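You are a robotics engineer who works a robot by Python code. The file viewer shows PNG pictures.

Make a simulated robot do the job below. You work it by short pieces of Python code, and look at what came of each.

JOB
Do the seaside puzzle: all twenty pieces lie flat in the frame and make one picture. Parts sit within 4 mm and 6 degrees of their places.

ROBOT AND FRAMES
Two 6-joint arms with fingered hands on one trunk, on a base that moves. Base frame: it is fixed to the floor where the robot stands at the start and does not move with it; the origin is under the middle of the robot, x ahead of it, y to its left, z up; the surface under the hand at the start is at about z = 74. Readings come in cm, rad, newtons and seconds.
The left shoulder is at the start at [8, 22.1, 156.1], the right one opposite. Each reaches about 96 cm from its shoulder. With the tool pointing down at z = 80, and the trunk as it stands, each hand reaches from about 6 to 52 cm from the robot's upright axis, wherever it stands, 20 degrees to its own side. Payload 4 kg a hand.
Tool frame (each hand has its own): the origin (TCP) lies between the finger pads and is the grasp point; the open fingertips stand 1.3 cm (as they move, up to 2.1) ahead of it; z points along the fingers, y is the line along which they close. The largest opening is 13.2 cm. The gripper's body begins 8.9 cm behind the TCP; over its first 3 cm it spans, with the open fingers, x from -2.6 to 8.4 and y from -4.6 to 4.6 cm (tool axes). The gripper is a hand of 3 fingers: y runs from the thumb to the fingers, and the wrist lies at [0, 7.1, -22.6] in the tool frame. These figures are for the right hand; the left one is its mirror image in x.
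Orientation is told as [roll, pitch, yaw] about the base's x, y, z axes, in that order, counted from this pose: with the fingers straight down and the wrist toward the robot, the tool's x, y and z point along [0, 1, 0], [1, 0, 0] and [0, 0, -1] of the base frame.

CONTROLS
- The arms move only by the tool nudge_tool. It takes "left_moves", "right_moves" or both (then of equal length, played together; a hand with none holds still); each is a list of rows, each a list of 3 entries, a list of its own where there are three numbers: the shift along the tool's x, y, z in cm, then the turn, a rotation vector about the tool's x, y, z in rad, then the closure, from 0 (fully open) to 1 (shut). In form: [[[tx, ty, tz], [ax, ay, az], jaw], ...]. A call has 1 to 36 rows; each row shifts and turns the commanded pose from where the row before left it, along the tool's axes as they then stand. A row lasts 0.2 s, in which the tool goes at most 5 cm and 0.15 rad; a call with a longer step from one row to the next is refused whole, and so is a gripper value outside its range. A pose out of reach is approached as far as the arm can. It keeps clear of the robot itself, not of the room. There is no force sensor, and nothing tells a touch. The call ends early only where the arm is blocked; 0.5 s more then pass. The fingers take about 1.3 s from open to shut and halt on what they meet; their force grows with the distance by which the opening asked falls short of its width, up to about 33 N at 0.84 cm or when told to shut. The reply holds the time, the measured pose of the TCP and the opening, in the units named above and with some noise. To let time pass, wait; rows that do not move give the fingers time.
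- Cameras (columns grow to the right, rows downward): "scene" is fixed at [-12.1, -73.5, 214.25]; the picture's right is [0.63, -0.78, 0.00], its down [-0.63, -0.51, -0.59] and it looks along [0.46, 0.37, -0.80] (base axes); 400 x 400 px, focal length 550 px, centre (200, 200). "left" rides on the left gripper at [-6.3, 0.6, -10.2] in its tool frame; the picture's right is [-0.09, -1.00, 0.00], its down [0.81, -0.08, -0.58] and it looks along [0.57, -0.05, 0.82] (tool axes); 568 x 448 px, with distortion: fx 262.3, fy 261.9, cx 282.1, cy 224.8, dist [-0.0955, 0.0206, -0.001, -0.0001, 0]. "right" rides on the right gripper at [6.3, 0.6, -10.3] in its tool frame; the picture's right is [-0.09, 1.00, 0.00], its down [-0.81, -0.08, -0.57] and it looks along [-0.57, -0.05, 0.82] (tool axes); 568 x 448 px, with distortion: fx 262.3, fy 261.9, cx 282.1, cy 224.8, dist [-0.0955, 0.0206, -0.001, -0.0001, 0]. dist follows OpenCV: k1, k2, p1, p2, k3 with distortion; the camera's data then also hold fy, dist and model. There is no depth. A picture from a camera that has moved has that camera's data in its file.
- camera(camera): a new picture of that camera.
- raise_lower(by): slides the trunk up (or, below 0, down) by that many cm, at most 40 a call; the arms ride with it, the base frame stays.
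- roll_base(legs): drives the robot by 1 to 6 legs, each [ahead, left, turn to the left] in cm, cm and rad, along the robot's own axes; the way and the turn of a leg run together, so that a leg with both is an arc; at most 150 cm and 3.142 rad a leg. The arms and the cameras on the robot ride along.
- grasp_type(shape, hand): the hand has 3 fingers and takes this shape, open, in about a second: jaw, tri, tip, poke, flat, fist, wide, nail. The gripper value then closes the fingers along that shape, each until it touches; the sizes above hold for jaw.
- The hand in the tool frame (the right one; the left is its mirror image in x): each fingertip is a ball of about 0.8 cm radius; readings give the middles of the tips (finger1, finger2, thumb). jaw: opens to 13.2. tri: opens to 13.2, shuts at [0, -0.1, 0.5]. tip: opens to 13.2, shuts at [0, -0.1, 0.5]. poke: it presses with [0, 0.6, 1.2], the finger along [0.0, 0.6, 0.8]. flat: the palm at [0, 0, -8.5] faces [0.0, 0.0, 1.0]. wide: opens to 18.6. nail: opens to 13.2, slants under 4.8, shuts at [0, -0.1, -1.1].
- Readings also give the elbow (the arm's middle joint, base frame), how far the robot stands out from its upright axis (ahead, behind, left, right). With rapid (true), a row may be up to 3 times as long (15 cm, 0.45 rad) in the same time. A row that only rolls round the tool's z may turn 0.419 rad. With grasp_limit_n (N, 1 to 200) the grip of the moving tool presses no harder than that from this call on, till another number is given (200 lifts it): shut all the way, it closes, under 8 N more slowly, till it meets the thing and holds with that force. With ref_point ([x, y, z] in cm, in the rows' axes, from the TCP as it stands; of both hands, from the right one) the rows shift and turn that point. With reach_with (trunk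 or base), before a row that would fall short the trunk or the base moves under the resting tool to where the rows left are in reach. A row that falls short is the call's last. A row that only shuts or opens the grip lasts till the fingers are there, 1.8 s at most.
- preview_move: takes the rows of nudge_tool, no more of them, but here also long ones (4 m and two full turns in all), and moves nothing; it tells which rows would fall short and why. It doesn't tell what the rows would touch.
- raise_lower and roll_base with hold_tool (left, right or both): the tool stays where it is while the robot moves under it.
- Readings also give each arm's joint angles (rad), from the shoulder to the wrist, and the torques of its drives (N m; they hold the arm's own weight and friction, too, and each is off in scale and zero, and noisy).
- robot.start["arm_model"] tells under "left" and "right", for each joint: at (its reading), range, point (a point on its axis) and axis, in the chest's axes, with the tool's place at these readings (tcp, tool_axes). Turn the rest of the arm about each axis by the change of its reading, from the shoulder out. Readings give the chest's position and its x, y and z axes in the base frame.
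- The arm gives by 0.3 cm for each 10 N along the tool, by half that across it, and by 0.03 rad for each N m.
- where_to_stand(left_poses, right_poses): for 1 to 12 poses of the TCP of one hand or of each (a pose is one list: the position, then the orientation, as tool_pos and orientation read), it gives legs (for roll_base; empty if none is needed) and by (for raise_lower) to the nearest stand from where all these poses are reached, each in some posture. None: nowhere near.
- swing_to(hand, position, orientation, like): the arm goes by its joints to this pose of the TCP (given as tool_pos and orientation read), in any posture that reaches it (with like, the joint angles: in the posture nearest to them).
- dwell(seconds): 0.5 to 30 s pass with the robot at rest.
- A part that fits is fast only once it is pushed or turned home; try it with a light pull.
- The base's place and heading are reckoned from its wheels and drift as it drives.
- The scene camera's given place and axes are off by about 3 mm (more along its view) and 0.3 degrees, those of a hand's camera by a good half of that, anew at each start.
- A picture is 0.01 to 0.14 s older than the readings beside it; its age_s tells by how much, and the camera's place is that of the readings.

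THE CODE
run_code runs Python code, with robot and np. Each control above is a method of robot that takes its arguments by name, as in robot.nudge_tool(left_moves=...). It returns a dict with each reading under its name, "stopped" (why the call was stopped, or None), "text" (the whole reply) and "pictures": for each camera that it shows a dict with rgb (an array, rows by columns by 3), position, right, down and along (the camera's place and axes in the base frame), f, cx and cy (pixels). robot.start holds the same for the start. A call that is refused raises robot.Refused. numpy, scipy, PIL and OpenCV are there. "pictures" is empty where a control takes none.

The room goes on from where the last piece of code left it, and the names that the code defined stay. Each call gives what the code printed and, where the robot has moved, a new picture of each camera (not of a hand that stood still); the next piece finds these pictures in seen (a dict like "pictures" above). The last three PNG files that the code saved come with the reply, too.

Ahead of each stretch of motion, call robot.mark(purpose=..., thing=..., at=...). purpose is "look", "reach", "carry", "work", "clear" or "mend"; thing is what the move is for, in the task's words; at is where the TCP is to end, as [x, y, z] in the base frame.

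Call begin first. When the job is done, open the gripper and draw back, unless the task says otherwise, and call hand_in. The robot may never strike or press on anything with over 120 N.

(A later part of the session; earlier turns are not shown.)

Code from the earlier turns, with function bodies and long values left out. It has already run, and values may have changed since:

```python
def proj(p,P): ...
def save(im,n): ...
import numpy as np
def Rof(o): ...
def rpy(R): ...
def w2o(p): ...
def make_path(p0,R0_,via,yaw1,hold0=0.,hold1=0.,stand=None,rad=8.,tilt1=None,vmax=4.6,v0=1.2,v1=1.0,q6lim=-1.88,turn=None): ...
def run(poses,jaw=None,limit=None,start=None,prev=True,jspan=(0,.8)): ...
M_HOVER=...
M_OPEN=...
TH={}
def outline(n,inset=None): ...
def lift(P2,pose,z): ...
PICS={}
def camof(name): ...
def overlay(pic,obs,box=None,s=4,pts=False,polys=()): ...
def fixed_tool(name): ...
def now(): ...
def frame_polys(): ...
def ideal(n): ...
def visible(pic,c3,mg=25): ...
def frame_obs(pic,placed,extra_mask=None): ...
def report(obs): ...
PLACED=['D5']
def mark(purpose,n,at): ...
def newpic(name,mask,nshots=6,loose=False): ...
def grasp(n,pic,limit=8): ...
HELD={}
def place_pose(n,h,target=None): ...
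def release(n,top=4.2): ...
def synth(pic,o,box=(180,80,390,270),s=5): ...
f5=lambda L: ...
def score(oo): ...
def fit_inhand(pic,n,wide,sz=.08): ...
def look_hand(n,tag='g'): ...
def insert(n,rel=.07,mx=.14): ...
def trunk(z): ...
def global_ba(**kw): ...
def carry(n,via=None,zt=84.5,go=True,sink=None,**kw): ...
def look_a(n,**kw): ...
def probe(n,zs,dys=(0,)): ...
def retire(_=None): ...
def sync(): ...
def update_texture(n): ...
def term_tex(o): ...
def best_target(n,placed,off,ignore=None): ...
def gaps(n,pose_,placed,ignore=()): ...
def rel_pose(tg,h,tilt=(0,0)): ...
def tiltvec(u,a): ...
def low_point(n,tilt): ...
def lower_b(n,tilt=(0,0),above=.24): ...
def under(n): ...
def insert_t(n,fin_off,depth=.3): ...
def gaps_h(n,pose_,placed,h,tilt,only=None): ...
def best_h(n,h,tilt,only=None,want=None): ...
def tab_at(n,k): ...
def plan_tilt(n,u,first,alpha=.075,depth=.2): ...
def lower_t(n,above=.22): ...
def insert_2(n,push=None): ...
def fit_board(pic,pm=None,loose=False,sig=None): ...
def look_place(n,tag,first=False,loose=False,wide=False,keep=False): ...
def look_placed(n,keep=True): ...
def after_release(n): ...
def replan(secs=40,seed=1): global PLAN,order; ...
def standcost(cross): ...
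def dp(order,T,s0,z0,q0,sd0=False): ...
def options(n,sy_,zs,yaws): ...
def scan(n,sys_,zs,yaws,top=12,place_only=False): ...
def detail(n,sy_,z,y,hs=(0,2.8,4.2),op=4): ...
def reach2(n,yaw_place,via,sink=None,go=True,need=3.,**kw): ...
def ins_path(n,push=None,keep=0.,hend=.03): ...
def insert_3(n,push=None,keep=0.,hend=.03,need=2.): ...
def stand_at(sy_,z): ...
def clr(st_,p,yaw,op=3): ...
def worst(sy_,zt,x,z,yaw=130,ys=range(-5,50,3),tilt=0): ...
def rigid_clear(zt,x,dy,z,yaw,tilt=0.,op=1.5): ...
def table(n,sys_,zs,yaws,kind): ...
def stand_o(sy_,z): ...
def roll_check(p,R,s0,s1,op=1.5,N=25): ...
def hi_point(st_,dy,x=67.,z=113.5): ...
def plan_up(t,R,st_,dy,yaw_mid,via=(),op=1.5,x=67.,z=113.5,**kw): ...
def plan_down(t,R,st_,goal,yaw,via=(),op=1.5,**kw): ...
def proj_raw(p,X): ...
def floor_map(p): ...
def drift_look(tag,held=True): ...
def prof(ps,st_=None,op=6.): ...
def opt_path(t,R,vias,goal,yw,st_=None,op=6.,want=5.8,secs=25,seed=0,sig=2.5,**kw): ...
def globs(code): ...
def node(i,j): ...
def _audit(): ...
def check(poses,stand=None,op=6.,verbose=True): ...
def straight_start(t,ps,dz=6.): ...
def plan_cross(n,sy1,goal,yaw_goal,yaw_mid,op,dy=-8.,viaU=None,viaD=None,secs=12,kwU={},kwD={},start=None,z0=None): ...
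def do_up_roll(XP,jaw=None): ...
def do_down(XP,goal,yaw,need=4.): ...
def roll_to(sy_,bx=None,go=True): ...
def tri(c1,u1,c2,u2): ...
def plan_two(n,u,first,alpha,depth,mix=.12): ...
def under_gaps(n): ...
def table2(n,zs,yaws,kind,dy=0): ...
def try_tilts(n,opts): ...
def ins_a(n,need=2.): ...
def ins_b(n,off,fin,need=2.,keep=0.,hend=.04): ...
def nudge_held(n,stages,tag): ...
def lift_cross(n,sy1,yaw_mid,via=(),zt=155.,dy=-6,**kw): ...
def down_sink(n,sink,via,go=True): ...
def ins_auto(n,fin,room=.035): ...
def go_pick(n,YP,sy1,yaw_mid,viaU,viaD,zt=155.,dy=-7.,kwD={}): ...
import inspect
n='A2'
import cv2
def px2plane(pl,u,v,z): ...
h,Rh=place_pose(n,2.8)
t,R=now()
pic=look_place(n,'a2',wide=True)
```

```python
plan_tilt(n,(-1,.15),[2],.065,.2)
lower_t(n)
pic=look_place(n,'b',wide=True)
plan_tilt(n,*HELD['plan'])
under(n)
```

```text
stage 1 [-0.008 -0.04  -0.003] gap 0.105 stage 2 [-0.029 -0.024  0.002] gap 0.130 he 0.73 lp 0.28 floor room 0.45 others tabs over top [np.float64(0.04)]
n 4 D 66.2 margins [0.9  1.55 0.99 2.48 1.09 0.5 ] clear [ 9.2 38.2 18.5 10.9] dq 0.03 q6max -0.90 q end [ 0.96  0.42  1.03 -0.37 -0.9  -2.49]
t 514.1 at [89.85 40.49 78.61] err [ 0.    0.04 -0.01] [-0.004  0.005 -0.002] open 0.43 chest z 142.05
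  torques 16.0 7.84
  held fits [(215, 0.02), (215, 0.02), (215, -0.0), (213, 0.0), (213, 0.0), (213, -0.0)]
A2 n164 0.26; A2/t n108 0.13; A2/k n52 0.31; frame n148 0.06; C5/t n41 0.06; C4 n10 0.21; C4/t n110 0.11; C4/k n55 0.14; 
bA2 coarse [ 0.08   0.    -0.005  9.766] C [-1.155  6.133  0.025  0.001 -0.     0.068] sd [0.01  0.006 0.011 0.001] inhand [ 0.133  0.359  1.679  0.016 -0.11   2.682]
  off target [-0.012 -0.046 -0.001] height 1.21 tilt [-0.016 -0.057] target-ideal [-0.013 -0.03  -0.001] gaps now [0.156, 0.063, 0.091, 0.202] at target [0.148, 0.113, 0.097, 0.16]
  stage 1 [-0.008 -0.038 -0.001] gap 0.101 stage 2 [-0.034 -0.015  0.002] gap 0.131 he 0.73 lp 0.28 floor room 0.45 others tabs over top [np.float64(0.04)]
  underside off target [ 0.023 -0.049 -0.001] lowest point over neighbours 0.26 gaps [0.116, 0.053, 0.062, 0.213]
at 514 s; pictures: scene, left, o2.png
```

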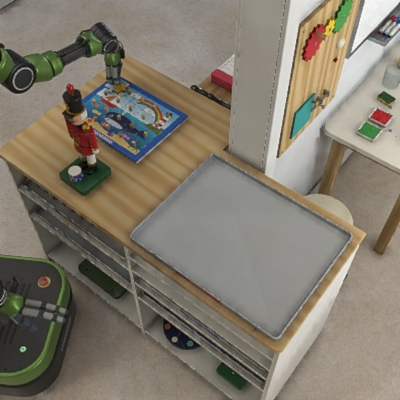

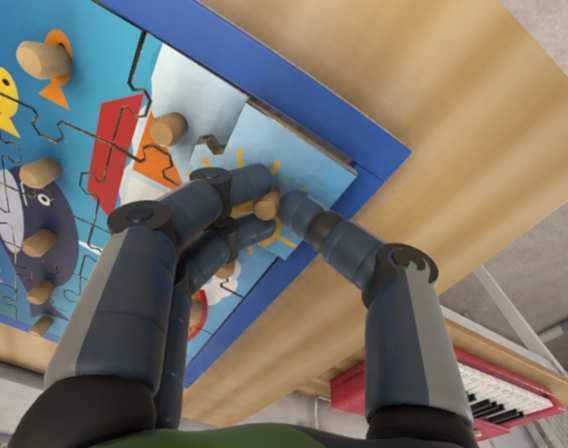

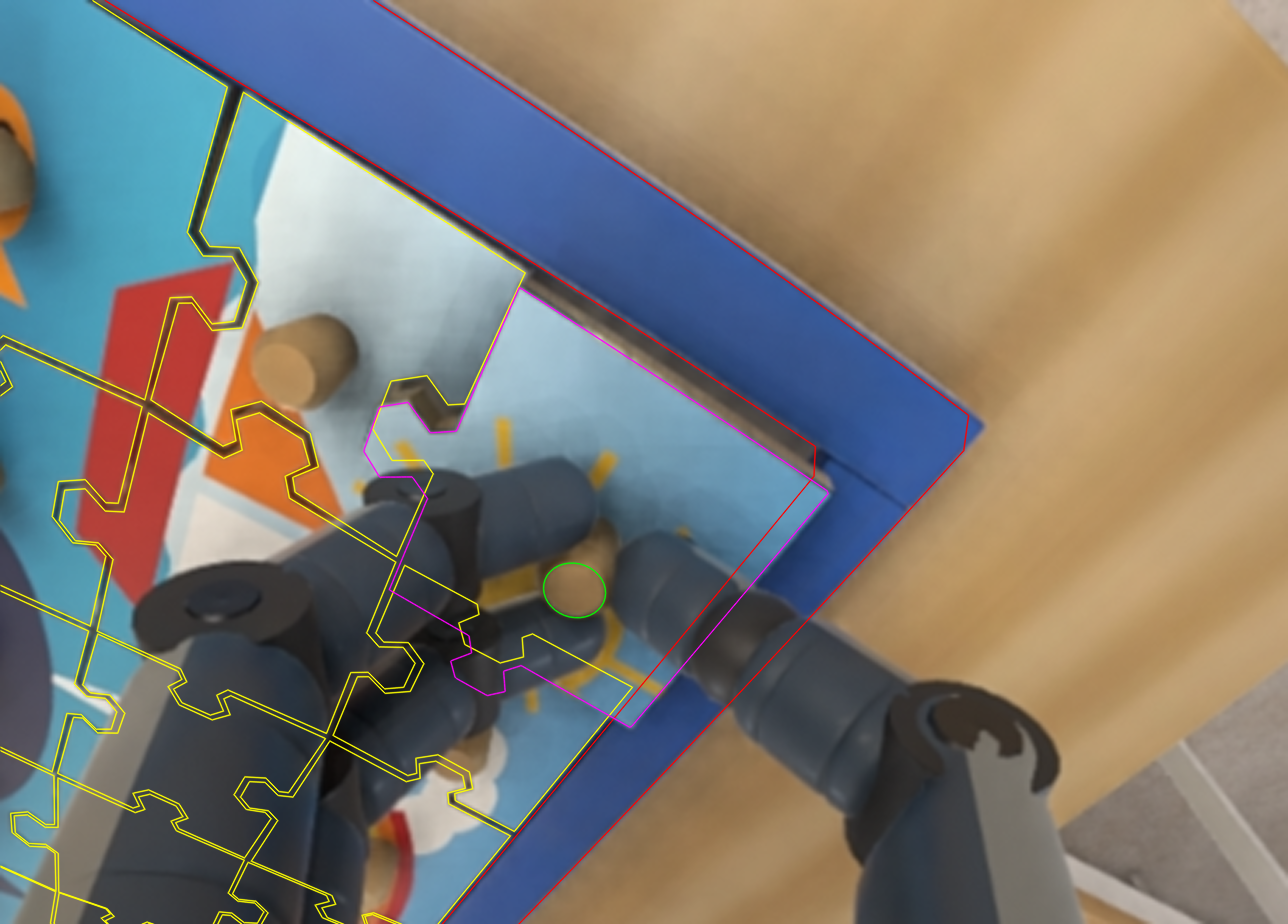

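```python
pic=ins_a(n)
```

```text
n 4 D 66.5 margins [0.91 1.57 0.97 2.48 1.11 0.51] clear [ 9.1 38.2 18.  11.2] dq 0.01 q6max -0.88 q end [ 0.96  0.42  1.   -0.38 -0.88 -2.48]
  torques before 16.0 7.84
t 515.1 at [89.76 40.49 78.09] err [-0.08  0.05 -0.05] [ 0.002 -0.002 -0.005] open 0.43 chest z 142.05
  torques 15.3 8.06
  held fits [(214, 0.01), (211, 0.02), (211, 0.02), (211, 0.01), (211, 0.03), (211, 0.03)]
A2 n164 0.32; A2/t n109 0.14; A2/k n50 0.28; frame n118 0.04; C5/t n56 0.08; C4/t n98 0.13; C4/k n56 0.15; 
cA2 coarse [0.    0.    0.    9.505] C [-1.18   6.178  0.003  0.002  0.     0.068] sd [0.013 0.023 0.015 0.001] inhand [ 0.126  0.358  1.668  0.015 -0.109  2.682]
  off target [-0.026  0.026 -0.001] height 0.69 tilt [-0.006 -0.065] target-ideal [-0.02  -0.029 -0.001] gaps now [0.178, 0.099, 0.085, 0.13] at target [0.155, 0.118, 0.103, 0.159]
  underside-ideal [-0.001 -0.007 -0.002] gaps [0.133, 0.102, 0.073, 0.134]
[(1, array([-0.042, -0.021,  0.002])), (2, array([-0.026, -0.06 , -0.007]))]
at 515 s; pictures: scene, left, o2.png
```

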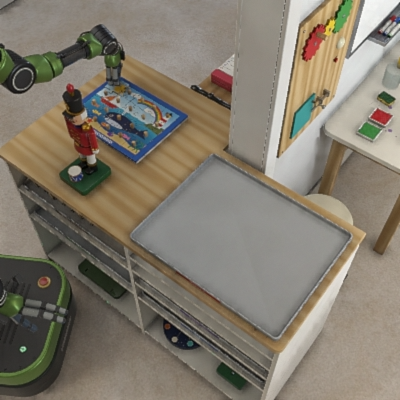

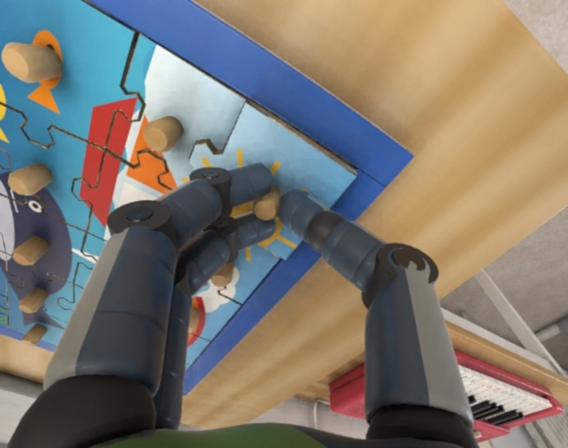

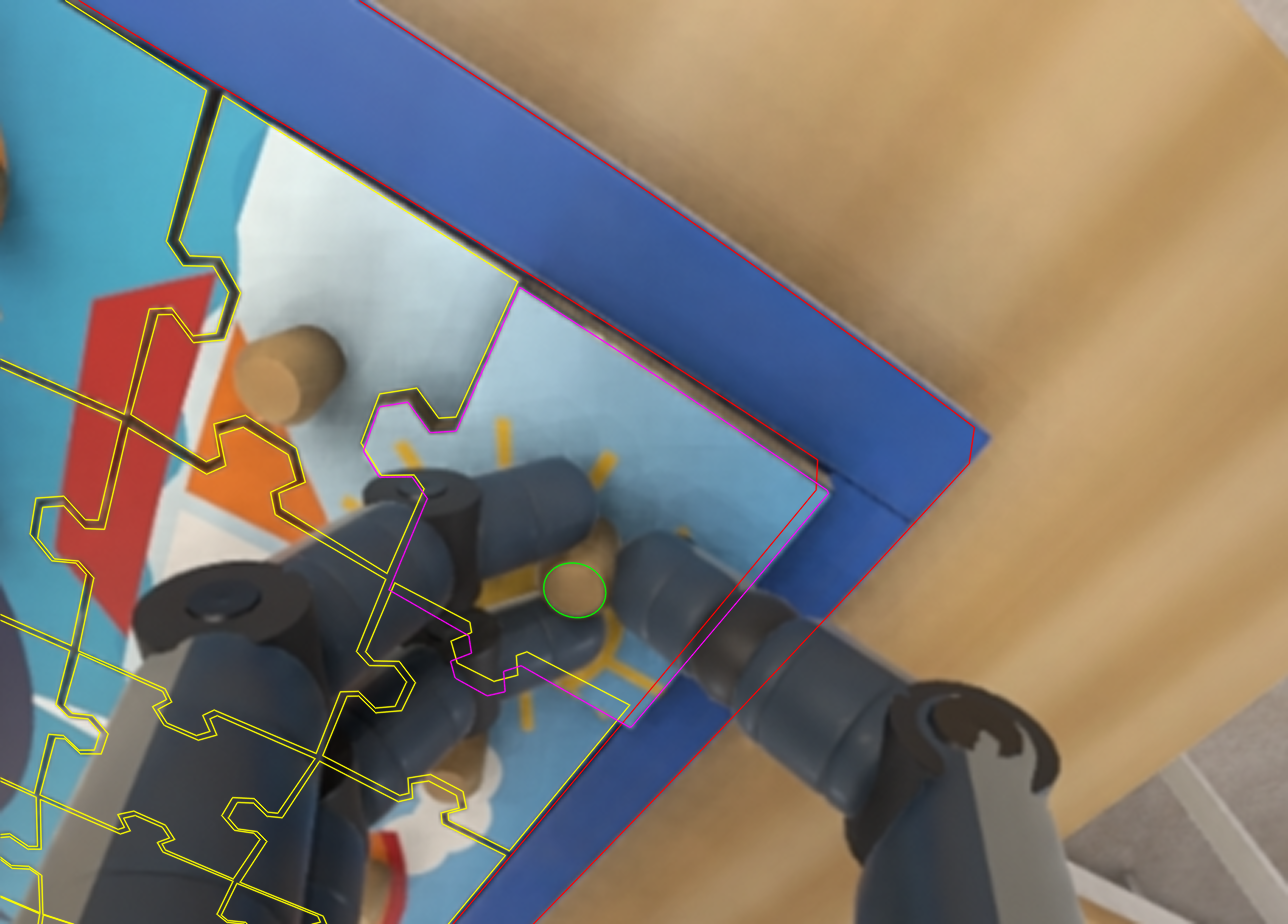

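```python
pic=ins_b(n,(-.028,-.018,.0),(-.04,-.04,0))
```

```text
n 5 D 68.1 margins [0.91 1.57 0.85 2.48 1.11 0.52] clear [ 8.7 37.7 17.6 11.3] dq 0.04 q6max -0.88 q end [ 0.96  0.49  0.89 -0.39 -0.89 -2.48]
  torques before 15.3 8.06
t 516.6 at [89.95 40.61 77.4 ] err [-0.06  0.29 -0.05] [-0.003 -0.003 -0.   ] open 0.43 chest z 142.05
  torques 16.32 8.47
  held fits [(227, 0.04), (226, 0.04), (225, 0.02), (225, 0.02), (225, 0.02), (225, 0.02)]
A2 n165 0.26; A2/t n110 0.14; A2/k n51 0.30; frame n115 0.04; C5/t n103 0.09; C4/t n87 0.08; C4/k n55 0.14; 
sA2 coarse [0.    0.08  0.    9.526] C [-1.159  6.161 -0.016  0.002  0.001  0.067] sd [0.012 0.023 0.014 0.001] inhand [ 0.113  0.358  1.64   0.011 -0.11   2.685]
  off target [-0.011  0.078  0.001] height 0.05 tilt [-0.005 -0.004] target-ideal [-0.04  -0.021  0.001] gaps now [0.186, 0.078, 0.052, 0.074] at target [0.176, 0.127, 0.113, 0.153]
at 517 s; pictures: scene, left, o2.png
```

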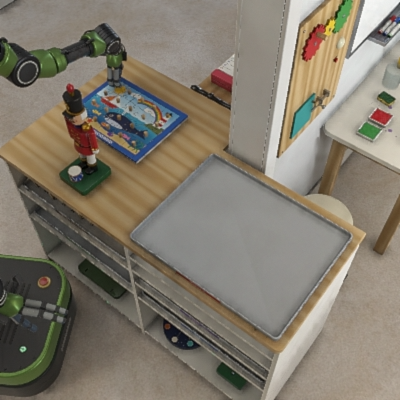

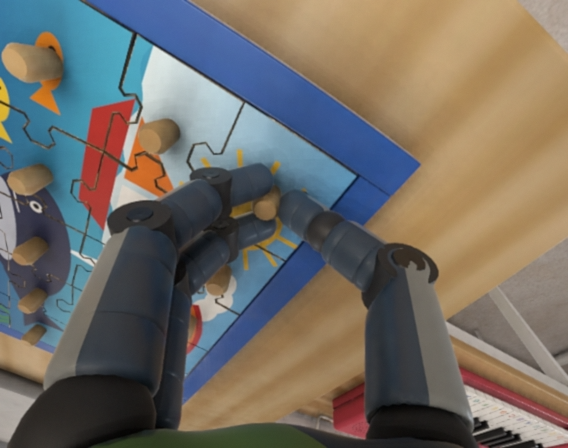

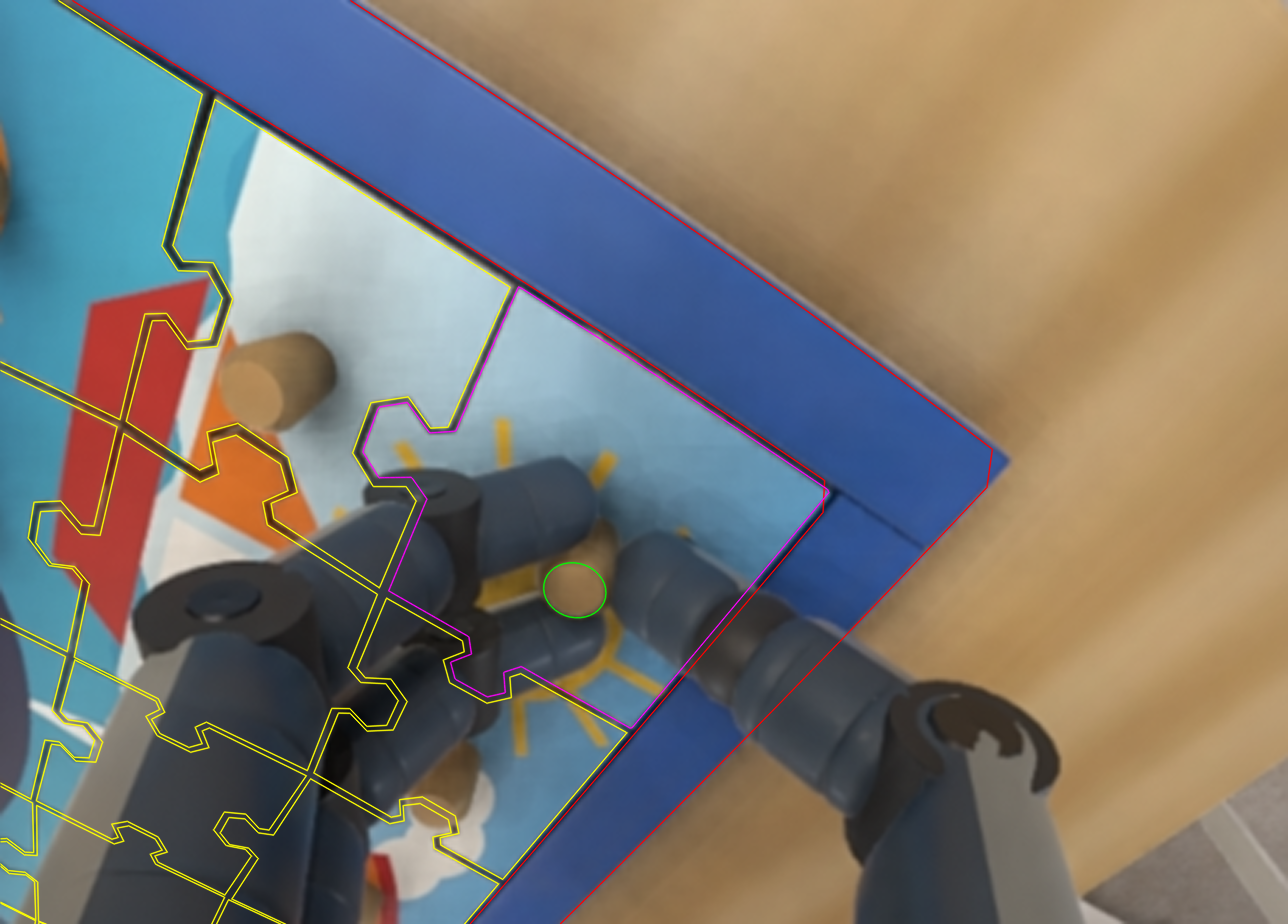

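```python
release(n); after_release(n)
```

```text
moved  C5 [ 0.036  0.011 -0.011] C4 [0.011 0.013 0.014] A2 [ 0.114 -0.022  0.001]
frame n140 0.10; C5/t n209 0.12; C5/k n56 0.19; C4/t n131 0.09; C4/k n56 0.14; A2/t n260 0.13; A2/k n54 0.60; 
rA2 C [-1.057  6.116  0.061  0.002 -0.     0.068] piece-ideal [0.063 0.035 0.002] height 0.00+-0.03 tilt [-0.015 -0.006] gaps [0.069, 0.07, 0.068, 0.092]
release shift in tool [ 0.069 -0.092] 0.001
D5 -0.02 -0.01 +0.008  D4 -0.00 -0.05 +0.000  B2 -0.01 -0.01 +0.003  C1 -0.02 -0.07 +0.003  A1 -0.04 -0.07 -0.003  A4 -0.02 -0.13 +0.008  D3 -0.05 -0.11 +0.004  A3 -0.09 -0.07 +0.003  B1 -0.12 -0.11 -0.003  B3 -0.05 -0.11 +0.005  B4 -0.04 -0.07 -0.001  D1 -0.12 -0.05 +0.002  C3 -0.09 -0.06 -0.000  C2 -0.05 -0.08 -0.011  B5 -0.02 -0.13 +0.002  A5 -0.07 -0.02 -0.000  D2 -0.04 -0.07 +0.006  C5 +0.01 -0.01 -0.008  C4 -0.06 +0.01 +0.003  A2 +0.06 +0.04 +0.002
at 519 s; pictures: scene, left, o3.png
```

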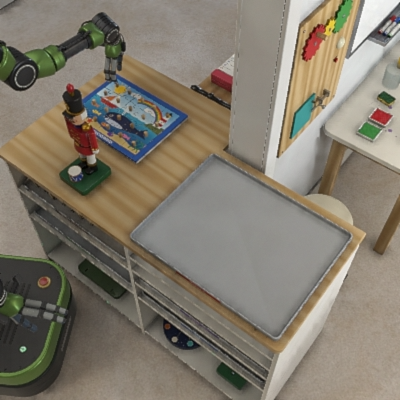

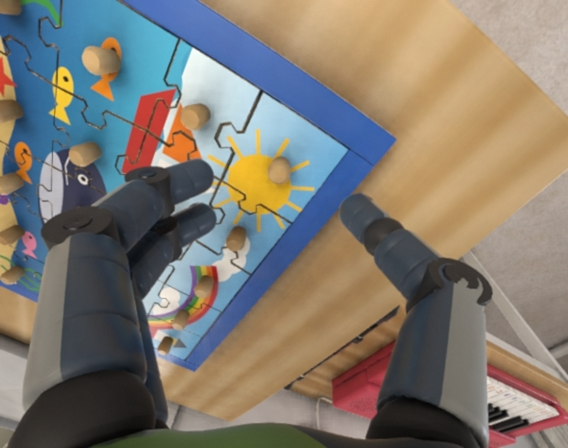

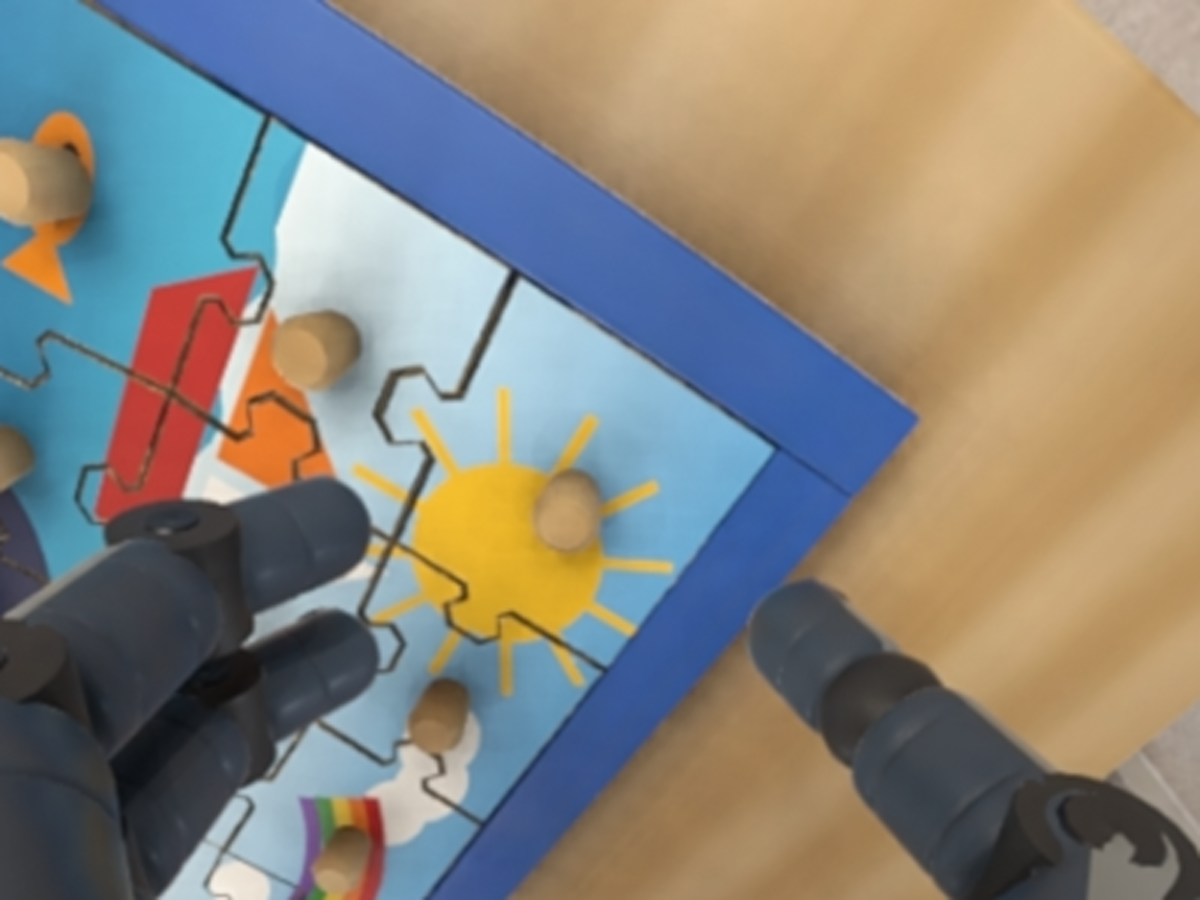

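```python
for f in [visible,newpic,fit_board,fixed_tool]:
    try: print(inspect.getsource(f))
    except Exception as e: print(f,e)
print(type(M_OPEN),getattr(M_OPEN,'shape',None),getattr(M_OPEN,'dtype',None))
from PIL import Image
Image.fromarray((np.hstack([M_OPEN,M_HOVER])>0).astype(np.uint8)*255).save('o1.png')
```

```text
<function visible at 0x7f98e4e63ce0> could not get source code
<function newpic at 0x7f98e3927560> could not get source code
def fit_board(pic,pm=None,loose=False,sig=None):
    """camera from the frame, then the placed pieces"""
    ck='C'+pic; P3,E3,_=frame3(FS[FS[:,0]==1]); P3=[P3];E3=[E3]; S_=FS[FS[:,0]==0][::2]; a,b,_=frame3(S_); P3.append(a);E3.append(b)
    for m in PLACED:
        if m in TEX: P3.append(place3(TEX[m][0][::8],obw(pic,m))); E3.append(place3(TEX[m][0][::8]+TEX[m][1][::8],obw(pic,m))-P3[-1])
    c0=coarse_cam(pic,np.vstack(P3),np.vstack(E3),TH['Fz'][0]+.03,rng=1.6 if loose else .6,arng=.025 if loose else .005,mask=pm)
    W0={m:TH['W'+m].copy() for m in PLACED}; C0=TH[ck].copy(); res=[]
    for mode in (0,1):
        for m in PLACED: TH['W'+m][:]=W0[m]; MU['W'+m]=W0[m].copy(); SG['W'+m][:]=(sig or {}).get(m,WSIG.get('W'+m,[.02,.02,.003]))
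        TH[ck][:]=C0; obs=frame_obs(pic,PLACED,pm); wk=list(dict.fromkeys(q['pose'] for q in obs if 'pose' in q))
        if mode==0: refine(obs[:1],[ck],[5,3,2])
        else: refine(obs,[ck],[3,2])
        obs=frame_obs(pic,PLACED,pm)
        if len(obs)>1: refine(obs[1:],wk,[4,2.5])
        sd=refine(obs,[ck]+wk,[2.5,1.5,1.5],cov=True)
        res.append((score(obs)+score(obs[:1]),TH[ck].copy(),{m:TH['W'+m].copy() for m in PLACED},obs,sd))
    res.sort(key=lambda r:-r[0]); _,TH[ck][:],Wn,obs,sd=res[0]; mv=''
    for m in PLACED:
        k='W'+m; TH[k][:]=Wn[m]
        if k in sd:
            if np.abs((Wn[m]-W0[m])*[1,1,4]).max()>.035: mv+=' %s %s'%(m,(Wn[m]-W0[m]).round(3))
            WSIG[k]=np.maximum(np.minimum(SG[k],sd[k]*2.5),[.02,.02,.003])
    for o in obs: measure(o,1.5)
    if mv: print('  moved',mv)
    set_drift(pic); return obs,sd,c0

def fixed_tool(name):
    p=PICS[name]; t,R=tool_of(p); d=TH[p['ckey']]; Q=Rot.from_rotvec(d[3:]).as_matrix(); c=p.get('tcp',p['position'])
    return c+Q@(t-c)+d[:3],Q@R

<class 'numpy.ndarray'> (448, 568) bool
at 519 s; pictures: o1.png
```

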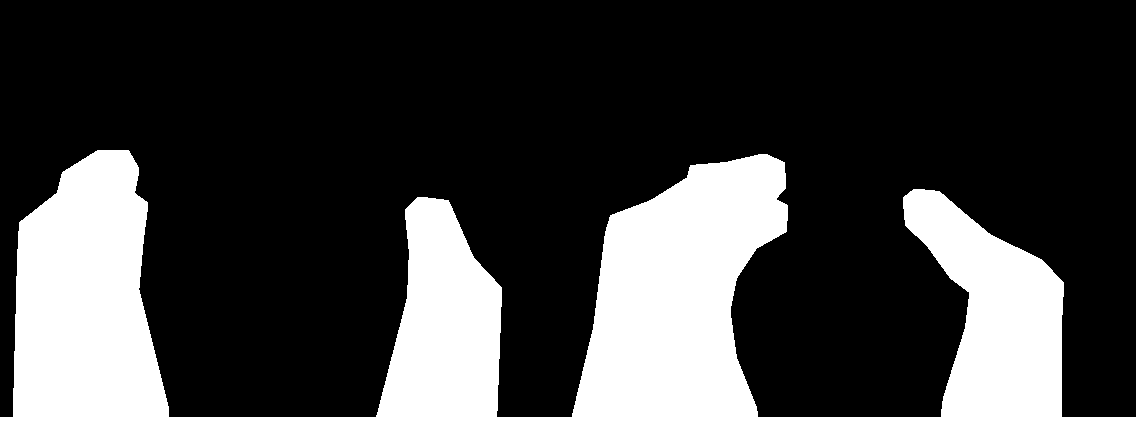

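```python
t,R=now(); pl=seen['left']
Rc=R.T@np.array([pl['right'],pl['down'],pl['along']]).T; pc=R.T@(np.array(pl['position'])-t)
Kc=np.array([[262.3,0,282.1],[0,261.9,224.8],[0,0,1]]); dc=np.array([-0.0955,0.0206,-0.001,-0.0001,0])
PW=np.vstack([lift(outline(m)[0],TH['W'+m],TH['Wz'][0])[::3] for m in PLACED]); PO=np.array([w2o(p) for p in PW])
Md=cv2.dilate(M_OPEN.astype(np.uint8),np.ones((9,9),np.uint8))>0
def vis_frac(p,Rr):
    X=(PO-(p+Rr@pc))@(Rr@Rc); uv=cv2.projectPoints(X,np.zeros(3),np.zeros(3),Kc,dc)[0][:,0]
    i=(uv[:,0]>8)&(uv[:,0]<560)&(uv[:,1]>8)&(uv[:,1]<440)&(X[:,2]>0); u=uv[i].astype(int)
    return (~Md[u[:,1],u[:,0]]).sum()/len(X),np.linalg.norm(X,axis=1).mean()
cand=[]
for z in (89,92,95,98,101):
  for x in (74,77,80,83,86):
    for y in (28,31,34,37,40,43):
      for yw in (-170,-160,-150,-140):
        p=w2o(np.array([x,y,z],float)); Rr=Rof([0,0,np.radians(yw)]); f,d=vis_frac(p,Rr)
        if f>.97: cand.append((d,f,x,y,z,yw))
cand.sort(); k=0
for d,f,x,y,z,yw in cand:
    c=check([(w2o(np.array([x,y,z],float)),Rof([0,0,np.radians(yw)]))],op=13.,verbose=False)
    if c is not None and c['cl'][0]>7.5 and c['mg'].min()>.15:
        print('%.1f %.3f'%(d,f),x,y,z,yw,c['cl'].round(1),c['mg'].min().round(2)); k+=1
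        if k>14: break
print(len(cand))
```

```text
29.3 0.990 80 43 89 -170 [ 9.  38.5 20.9  6. ] 0.24
29.6 0.995 77 43 89 -160 [ 8.6 38.6 20.6  4.9] 0.44
29.7 1.000 77 43 89 -170 [ 9.1 39.7 20.6  4.7] 0.24
30.3 0.995 74 43 89 -170 [ 9.1 40.8 20.5  3.1] 0.25
30.3 0.995 74 43 89 -150 [ 7.7 38.8 20.5  4. ] 0.62
30.3 0.995 74 43 89 -160 [ 8.4 40.1 20.5  3.5] 0.44
30.6 0.985 80 40 92 -170 [ 7.8 35.8 21.1  6.3] 0.28
31.7 0.975 80 43 92 -160 [ 8.9 37.3 21.1  6.4] 0.4
31.8 0.975 83 43 92 -170 [ 9.2 37.4 21.8  7.5] 0.21
31.8 0.995 80 43 92 -170 [ 9.4 38.5 21.   6.3] 0.22
32.0 0.980 77 43 92 -150 [ 8.  37.4 20.7  5.5] 0.57
32.1 0.995 77 43 92 -160 [ 8.6 38.6 20.7  5.2] 0.4
32.1 1.000 77 43 92 -170 [ 9.4 39.7 20.6  5. ] 0.22
32.7 1.000 74 43 92 -170 [ 9.2 40.8 20.8  3.6] 0.23
32.8 0.995 74 43 92 -150 [ 7.7 38.8 20.7  4.3] 0.55
129
at 519 s; pictures: none, as the robot has not moved
```

```python
t,R=now(); goal=w2o(np.array([76.5,43.5,95.])); 
ps=make_path(t,R,[w2o(np.array([85.5,46.,89.])),goal],np.radians(-160),rad=14.,v0=1.6,v1=1.5)
c=check(ps,op=13.); assert c['cl'][0]>7
mark('clear',n,goal)
run(ps,0.,start=(t,R))
pic=newpic('final',M_OPEN,4,True)
obs,sd,c0=fit_board(pic,None,True,sig={m:[.15,.15,.03] for m in PLACED}); report(obs)
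for m in PLACED: print(m,(TH['W'+m]-ideal(m)).round(3),sd['W'+m].round(3) if 'W'+m in sd else None)
polys=frame_polys()[:2]+[(lift(outline(m)[0],TH['W'+m],TH['Wz'][0]),(255,255,0)) for m in PLACED]
save(overlay(pic,[],(100,0,480,340),3.2,polys=polys),'o2.png'); save(overlay(pic,[],(100,0,480,340),3.2),'o3.png')
```

```text
n 6 D 63.6 margins [0.91 1.24 0.6  2.51 0.56 0.36] clear [ 8.9 37.8 20.7  5.4] dq 0.21 q6max -1.09 q end [ 0.86  0.09  1.96 -0.36 -1.45 -2.64]
t 520.6 at [77.42 38.25 95.29] err [0.04 0.02 0.29] [-0.002 -0.001  0.005] open 13.12 chest z 142.05
frame n387 0.07; A3/t n159 0.06; A3/k n53 0.17; B1/t n257 0.06; B1/k n52 0.17; B4/t n213 0.09; B4/k n55 0.17; D1/t n255 0.08; D1/k n47 0.22; C3/t n183 0.11; C3/k n54 0.26; C2/t n159 0.09; C2/k n54 0.24; A5/t n185 0.10; A5/k n47 0.24; D2/t n256 0.11; D2/k n54 0.23; C5/t n212 0.55; C5/k n54 0.17; C4/t n156 0.08; C4/k n56 0.15; A2/t n224 0.39; A2/k n56 0.31; 
D5 [-0.015 -0.009  0.008] None
D4 [-0.005 -0.05   0.   ] None
B2 [-0.012 -0.011  0.003] None
C1 [-0.023 -0.066  0.003] None
A1 [-0.036 -0.073 -0.003] None
A4 [-0.022 -0.135  0.008] None
D3 [-0.047 -0.113  0.004] None
A3 [-0.085 -0.074  0.003] [0.01  0.017 0.003]
B1 [-0.111 -0.116 -0.004] [0.011 0.013 0.003]
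B3 [-0.051 -0.111  0.005] None
B4 [-0.027 -0.062 -0.002] [0.009 0.012 0.002]
D1 [-0.091 -0.038  0.002] [0.01  0.009 0.002]
C3 [-0.072 -0.071 -0.003] [0.011 0.012 0.002]
C2 [-0.063 -0.1   -0.011] [0.013 0.014 0.004]
B5 [-0.016 -0.129  0.002] None
A5 [-0.051 -0.016 -0.001] [0.012 0.009 0.003]
D2 [-0.031 -0.07   0.006] [0.012 0.01  0.003]
C5 [ 0.019 -0.025 -0.011] [0.012 0.013 0.004]
C4 [-0.048  0.011  0.005] [0.012 0.011 0.003]
A2 [0.082 0.044 0.003] [0.013 0.011 0.003]
at 521 s; pictures: scene, left, o2.png, o3.png
```

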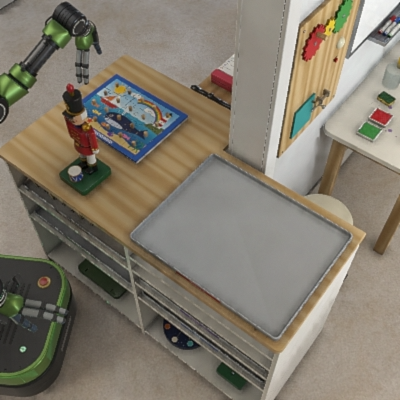

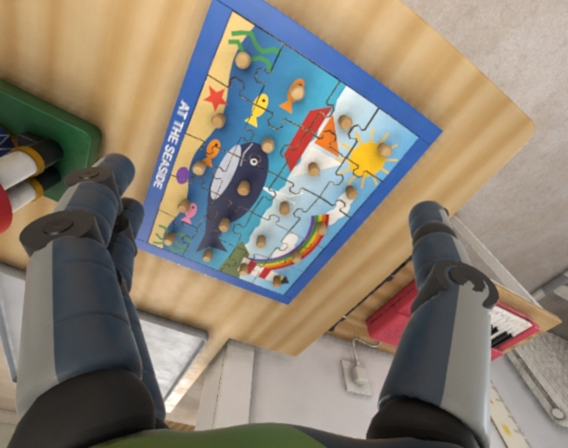

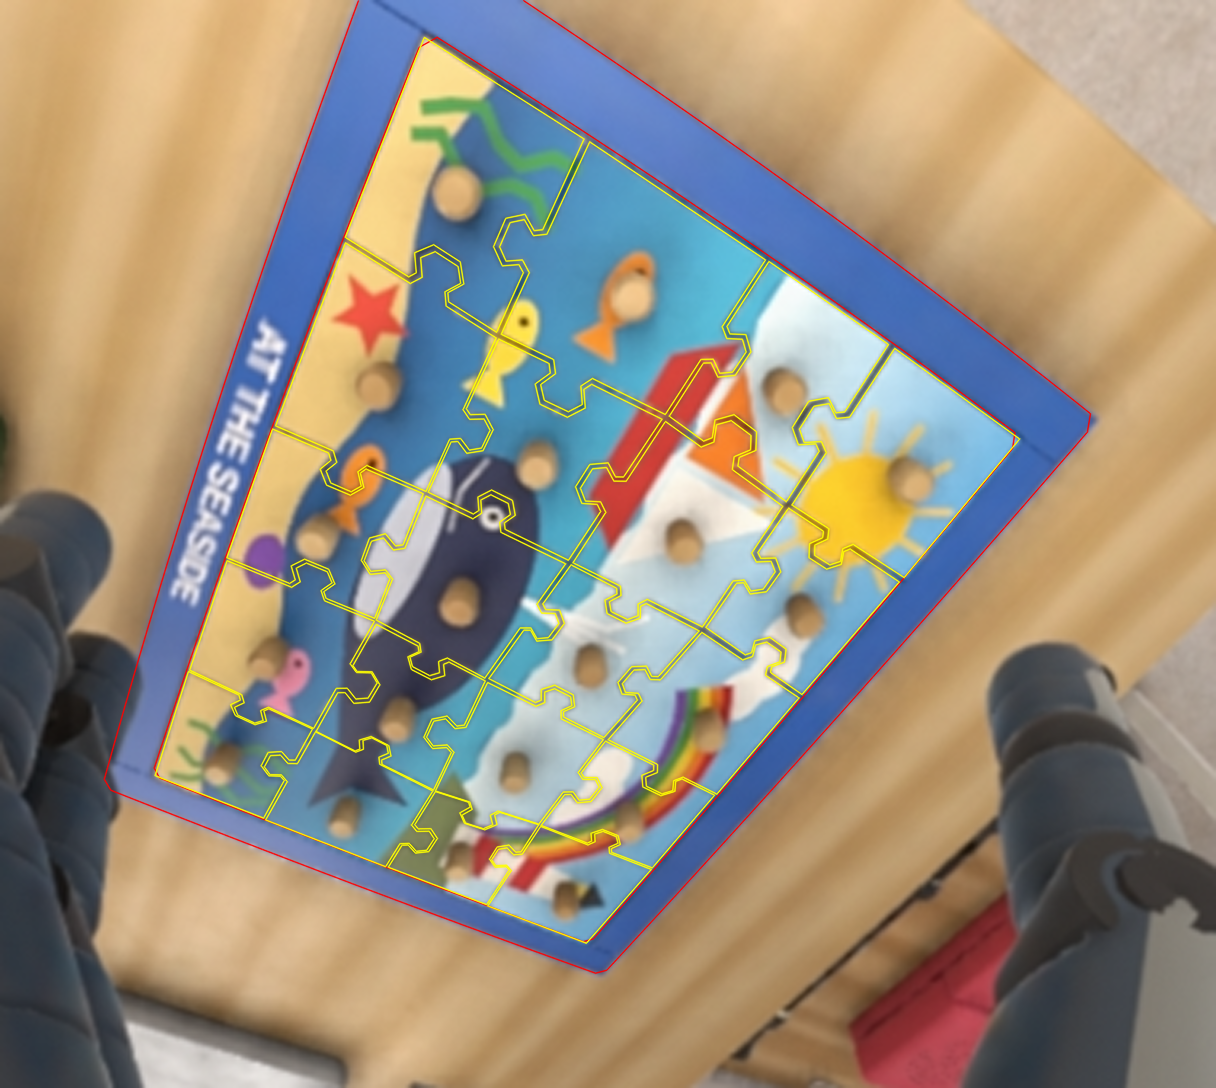

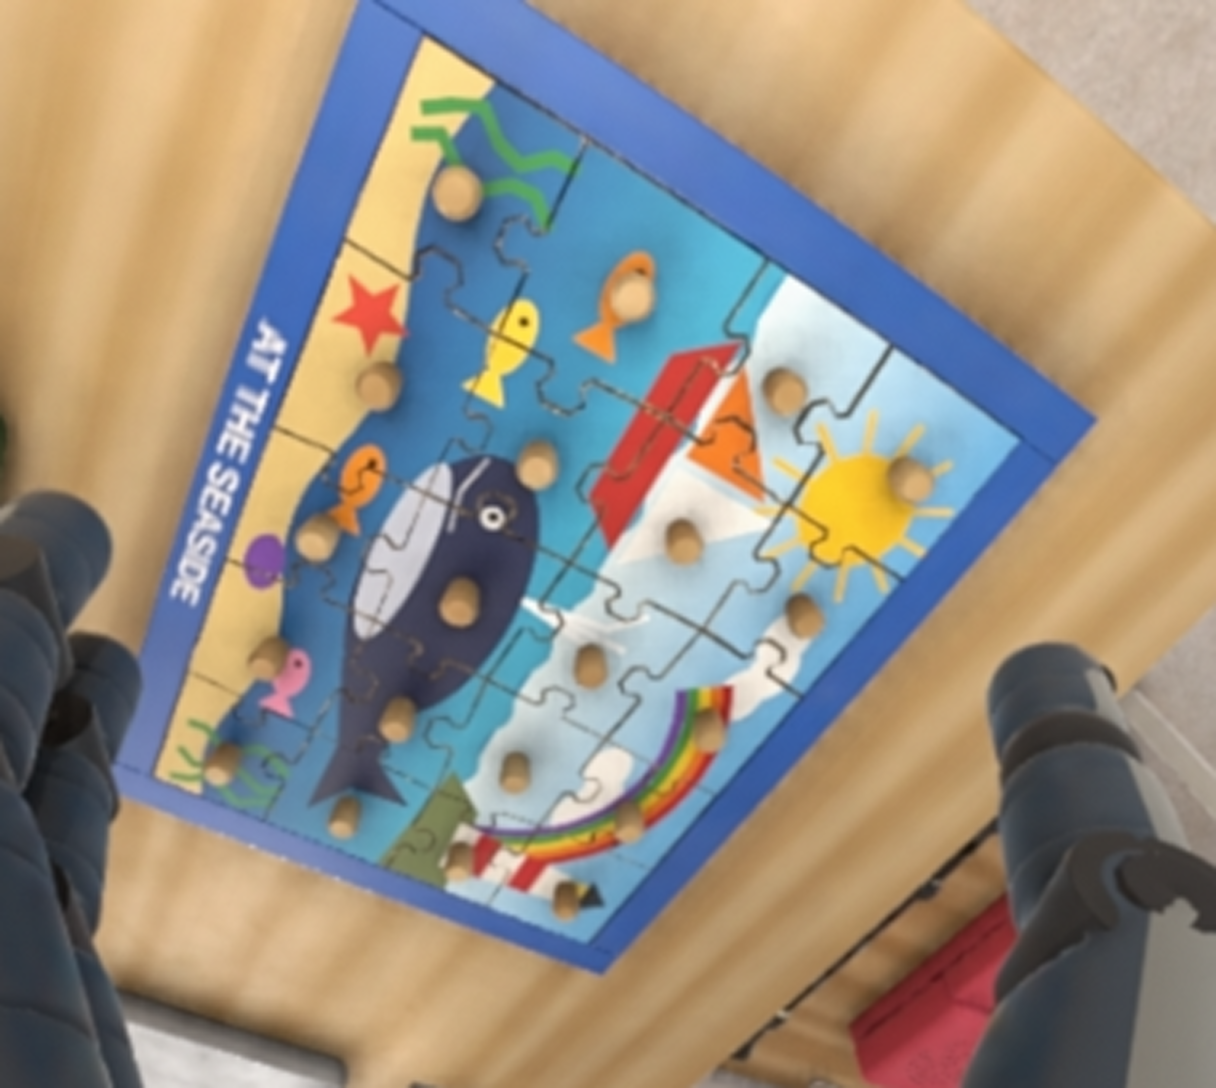

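```python
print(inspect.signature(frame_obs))
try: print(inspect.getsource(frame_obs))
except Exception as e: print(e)
ims=[robot.camera(camera='left')['pictures']['left']['rgb'].astype(float) for _ in range(5)]; avg=np.mean(ims,0)
tf,Rf=fixed_tool('final'); p0=PICS['final']; print(list(p0.keys()))
print([k for k in ('proj','project','pix','to_px') if k in globals()])
s0=robot.start['pictures']['scene']['rgb']; s1=robot.camera(camera='scene')['pictures']['scene']['rgb']
Image.fromarray(np.hstack([s0,s1]).astype(np.uint8)).resize((1600,800),Image.LANCZOS).save('o1.png')
```

```text
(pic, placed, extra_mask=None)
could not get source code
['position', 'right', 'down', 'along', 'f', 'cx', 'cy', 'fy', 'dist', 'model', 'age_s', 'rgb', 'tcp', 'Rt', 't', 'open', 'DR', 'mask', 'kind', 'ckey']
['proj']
at 521 s; pictures: o1.png
```

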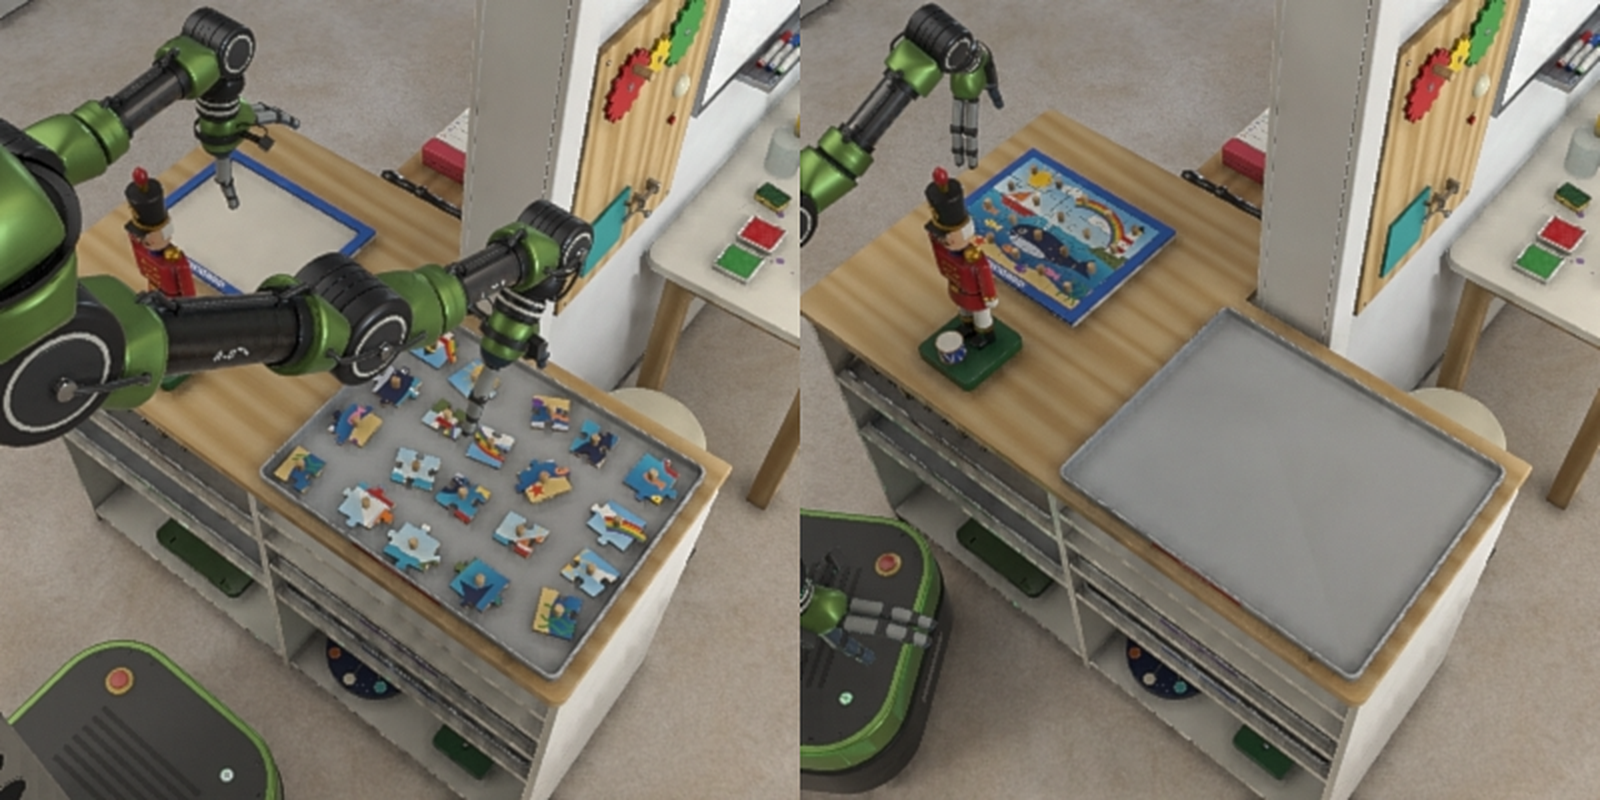

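```python
# corrected camera of the final picture
pf=PICS['final']; import types
cam=camof('final'); z0=TH['Wz'][0]; S=36.
xs=94.5-np.arange(int(29.5*S))/S; ys_=52.5-np.arange(int(37*S))/S
XX,YY=np.meshgrid(xs,ys_,indexing='ij'); uv=proj(cam,np.stack([XX,YY,np.full_like(XX,z0)],-1).reshape(-1,3)); uv=np.asarray(uv[0] if isinstance(uv,tuple) else uv).reshape(XX.shape+(2,)).astype(np.float32)
rect=cv2.remap(avg.astype(np.float32),uv[...,0],uv[...,1],cv2.INTER_CUBIC).clip(0,255).astype(np.uint8)
Image.fromarray(rect).save('o1.png')
r2=rect.copy()
for m in PLACED:
    P=lift(outline(m)[0],ideal(m),z0); q=np.c_[(52.5-P[:,1])*S,(94.5-P[:,0])*S]; cv2.polylines(r2,[(q*8).astype(np.int32)],True,(255,0,255),1,cv2.LINE_AA,3)
Image.fromarray(r2).save('o2.png')
# the same fit, with the distance limit lifted
co=frame_obs.__code__; fo0=frame_obs
frame_obs=types.FunctionType(co.replace(co_consts=tuple(60.5 if (type(c)==int and c==21) else c for c in co.co_consts)),globals(),'frame_obs',fo0.__defaults__)
try:
    vis0=visible; visible=lambda *a,**k:True
    obs,sd,c0=fit_board('final',None,False,sig={m:[.2,.2,.04] for m in PLACED}); report(obs)
finally: frame_obs=fo0; visible=vis0
for m in PLACED: print(m,(TH['W'+m]-ideal(m)).round(3),sd['W'+m].round(3) if 'W'+m in sd else None)
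```

```text
moved  D5 [-0.    -0.079 -0.01 ] D4 [-0.006 -0.047  0.002] B2 [ 0.009 -0.077 -0.004]
frame n387 0.06; D5/t n147 0.14; D5/k n56 0.14; D4/t n212 0.09; D4/k n55 0.09; B2/t n92 0.13; B2/k n55 0.20; C1/t n186 0.09; C1/k n56 0.17; A1/t n210 0.11; A1/k n55 0.37; A4/t n72 0.06; A4/k n56 0.12; D3/t n162 0.07; D3/k n54 0.24; A3/t n164 0.06; A3/k n54 0.16; B1/t n257 0.06; B1/k n53 0.16; B3/t n204 0.19; B3/k n55 0.39; B4/t n213 0.08; B4/k n55 0.20; D1/t n255 0.09; D1/k n47 0.22; C3/t n183 0.10; C3/k n54 0.26; C2/t n159 0.09; C2/k n53 0.22; B5/t n215 0.16; B5/k n54 0.24; A5/t n185 0.10; A5/k n48 0.27; D2/t n256 0.11; D2/k n54 0.23; C5/t n212 0.53; C5/k n54 0.18; C4/t n156 0.08; C4/k n56 0.15; A2/t n224 0.40; A2/k n56 0.31; 
D5 [-0.016 -0.088 -0.002] [0.018 0.023 0.008]
D4 [-0.01  -0.097  0.002] [0.016 0.018 0.006]
B2 [-0.003 -0.088 -0.001] [0.024 0.023 0.011]
C1 [-0.03  -0.078  0.002] [0.013 0.018 0.004]
A1 [-0.019 -0.088  0.003] [0.018 0.02  0.007]
A4 [-0.05  -0.126  0.006] [0.015 0.021 0.006]
D3 [-0.054 -0.1    0.005] [0.014 0.018 0.004]
A3 [-0.084 -0.075  0.003] [0.01  0.017 0.003]
B1 [-0.11  -0.117 -0.004] [0.011 0.013 0.003]
B3 [-0.052 -0.14   0.002] [0.014 0.025 0.006]
B4 [-0.028 -0.064 -0.002] [0.009 0.012 0.002]
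D1 [-0.092 -0.038  0.002] [0.01  0.009 0.002]
C3 [-0.073 -0.072 -0.003] [0.01  0.012 0.002]
C2 [-0.062 -0.101 -0.011] [0.013 0.014 0.004]
B5 [ 0.001 -0.161  0.004] [0.011 0.016 0.004]
A5 [-0.051 -0.018 -0.001] [0.011 0.009 0.003]
D2 [-0.03  -0.072  0.006] [0.011 0.01  0.003]
C5 [ 0.021 -0.028 -0.011] [0.012 0.013 0.004]
C4 [-0.047  0.01   0.005] [0.012 0.011 0.003]
A2 [0.084 0.044 0.004] [0.012 0.011 0.003]
at 521 s; pictures: o1.png, o2.png
```

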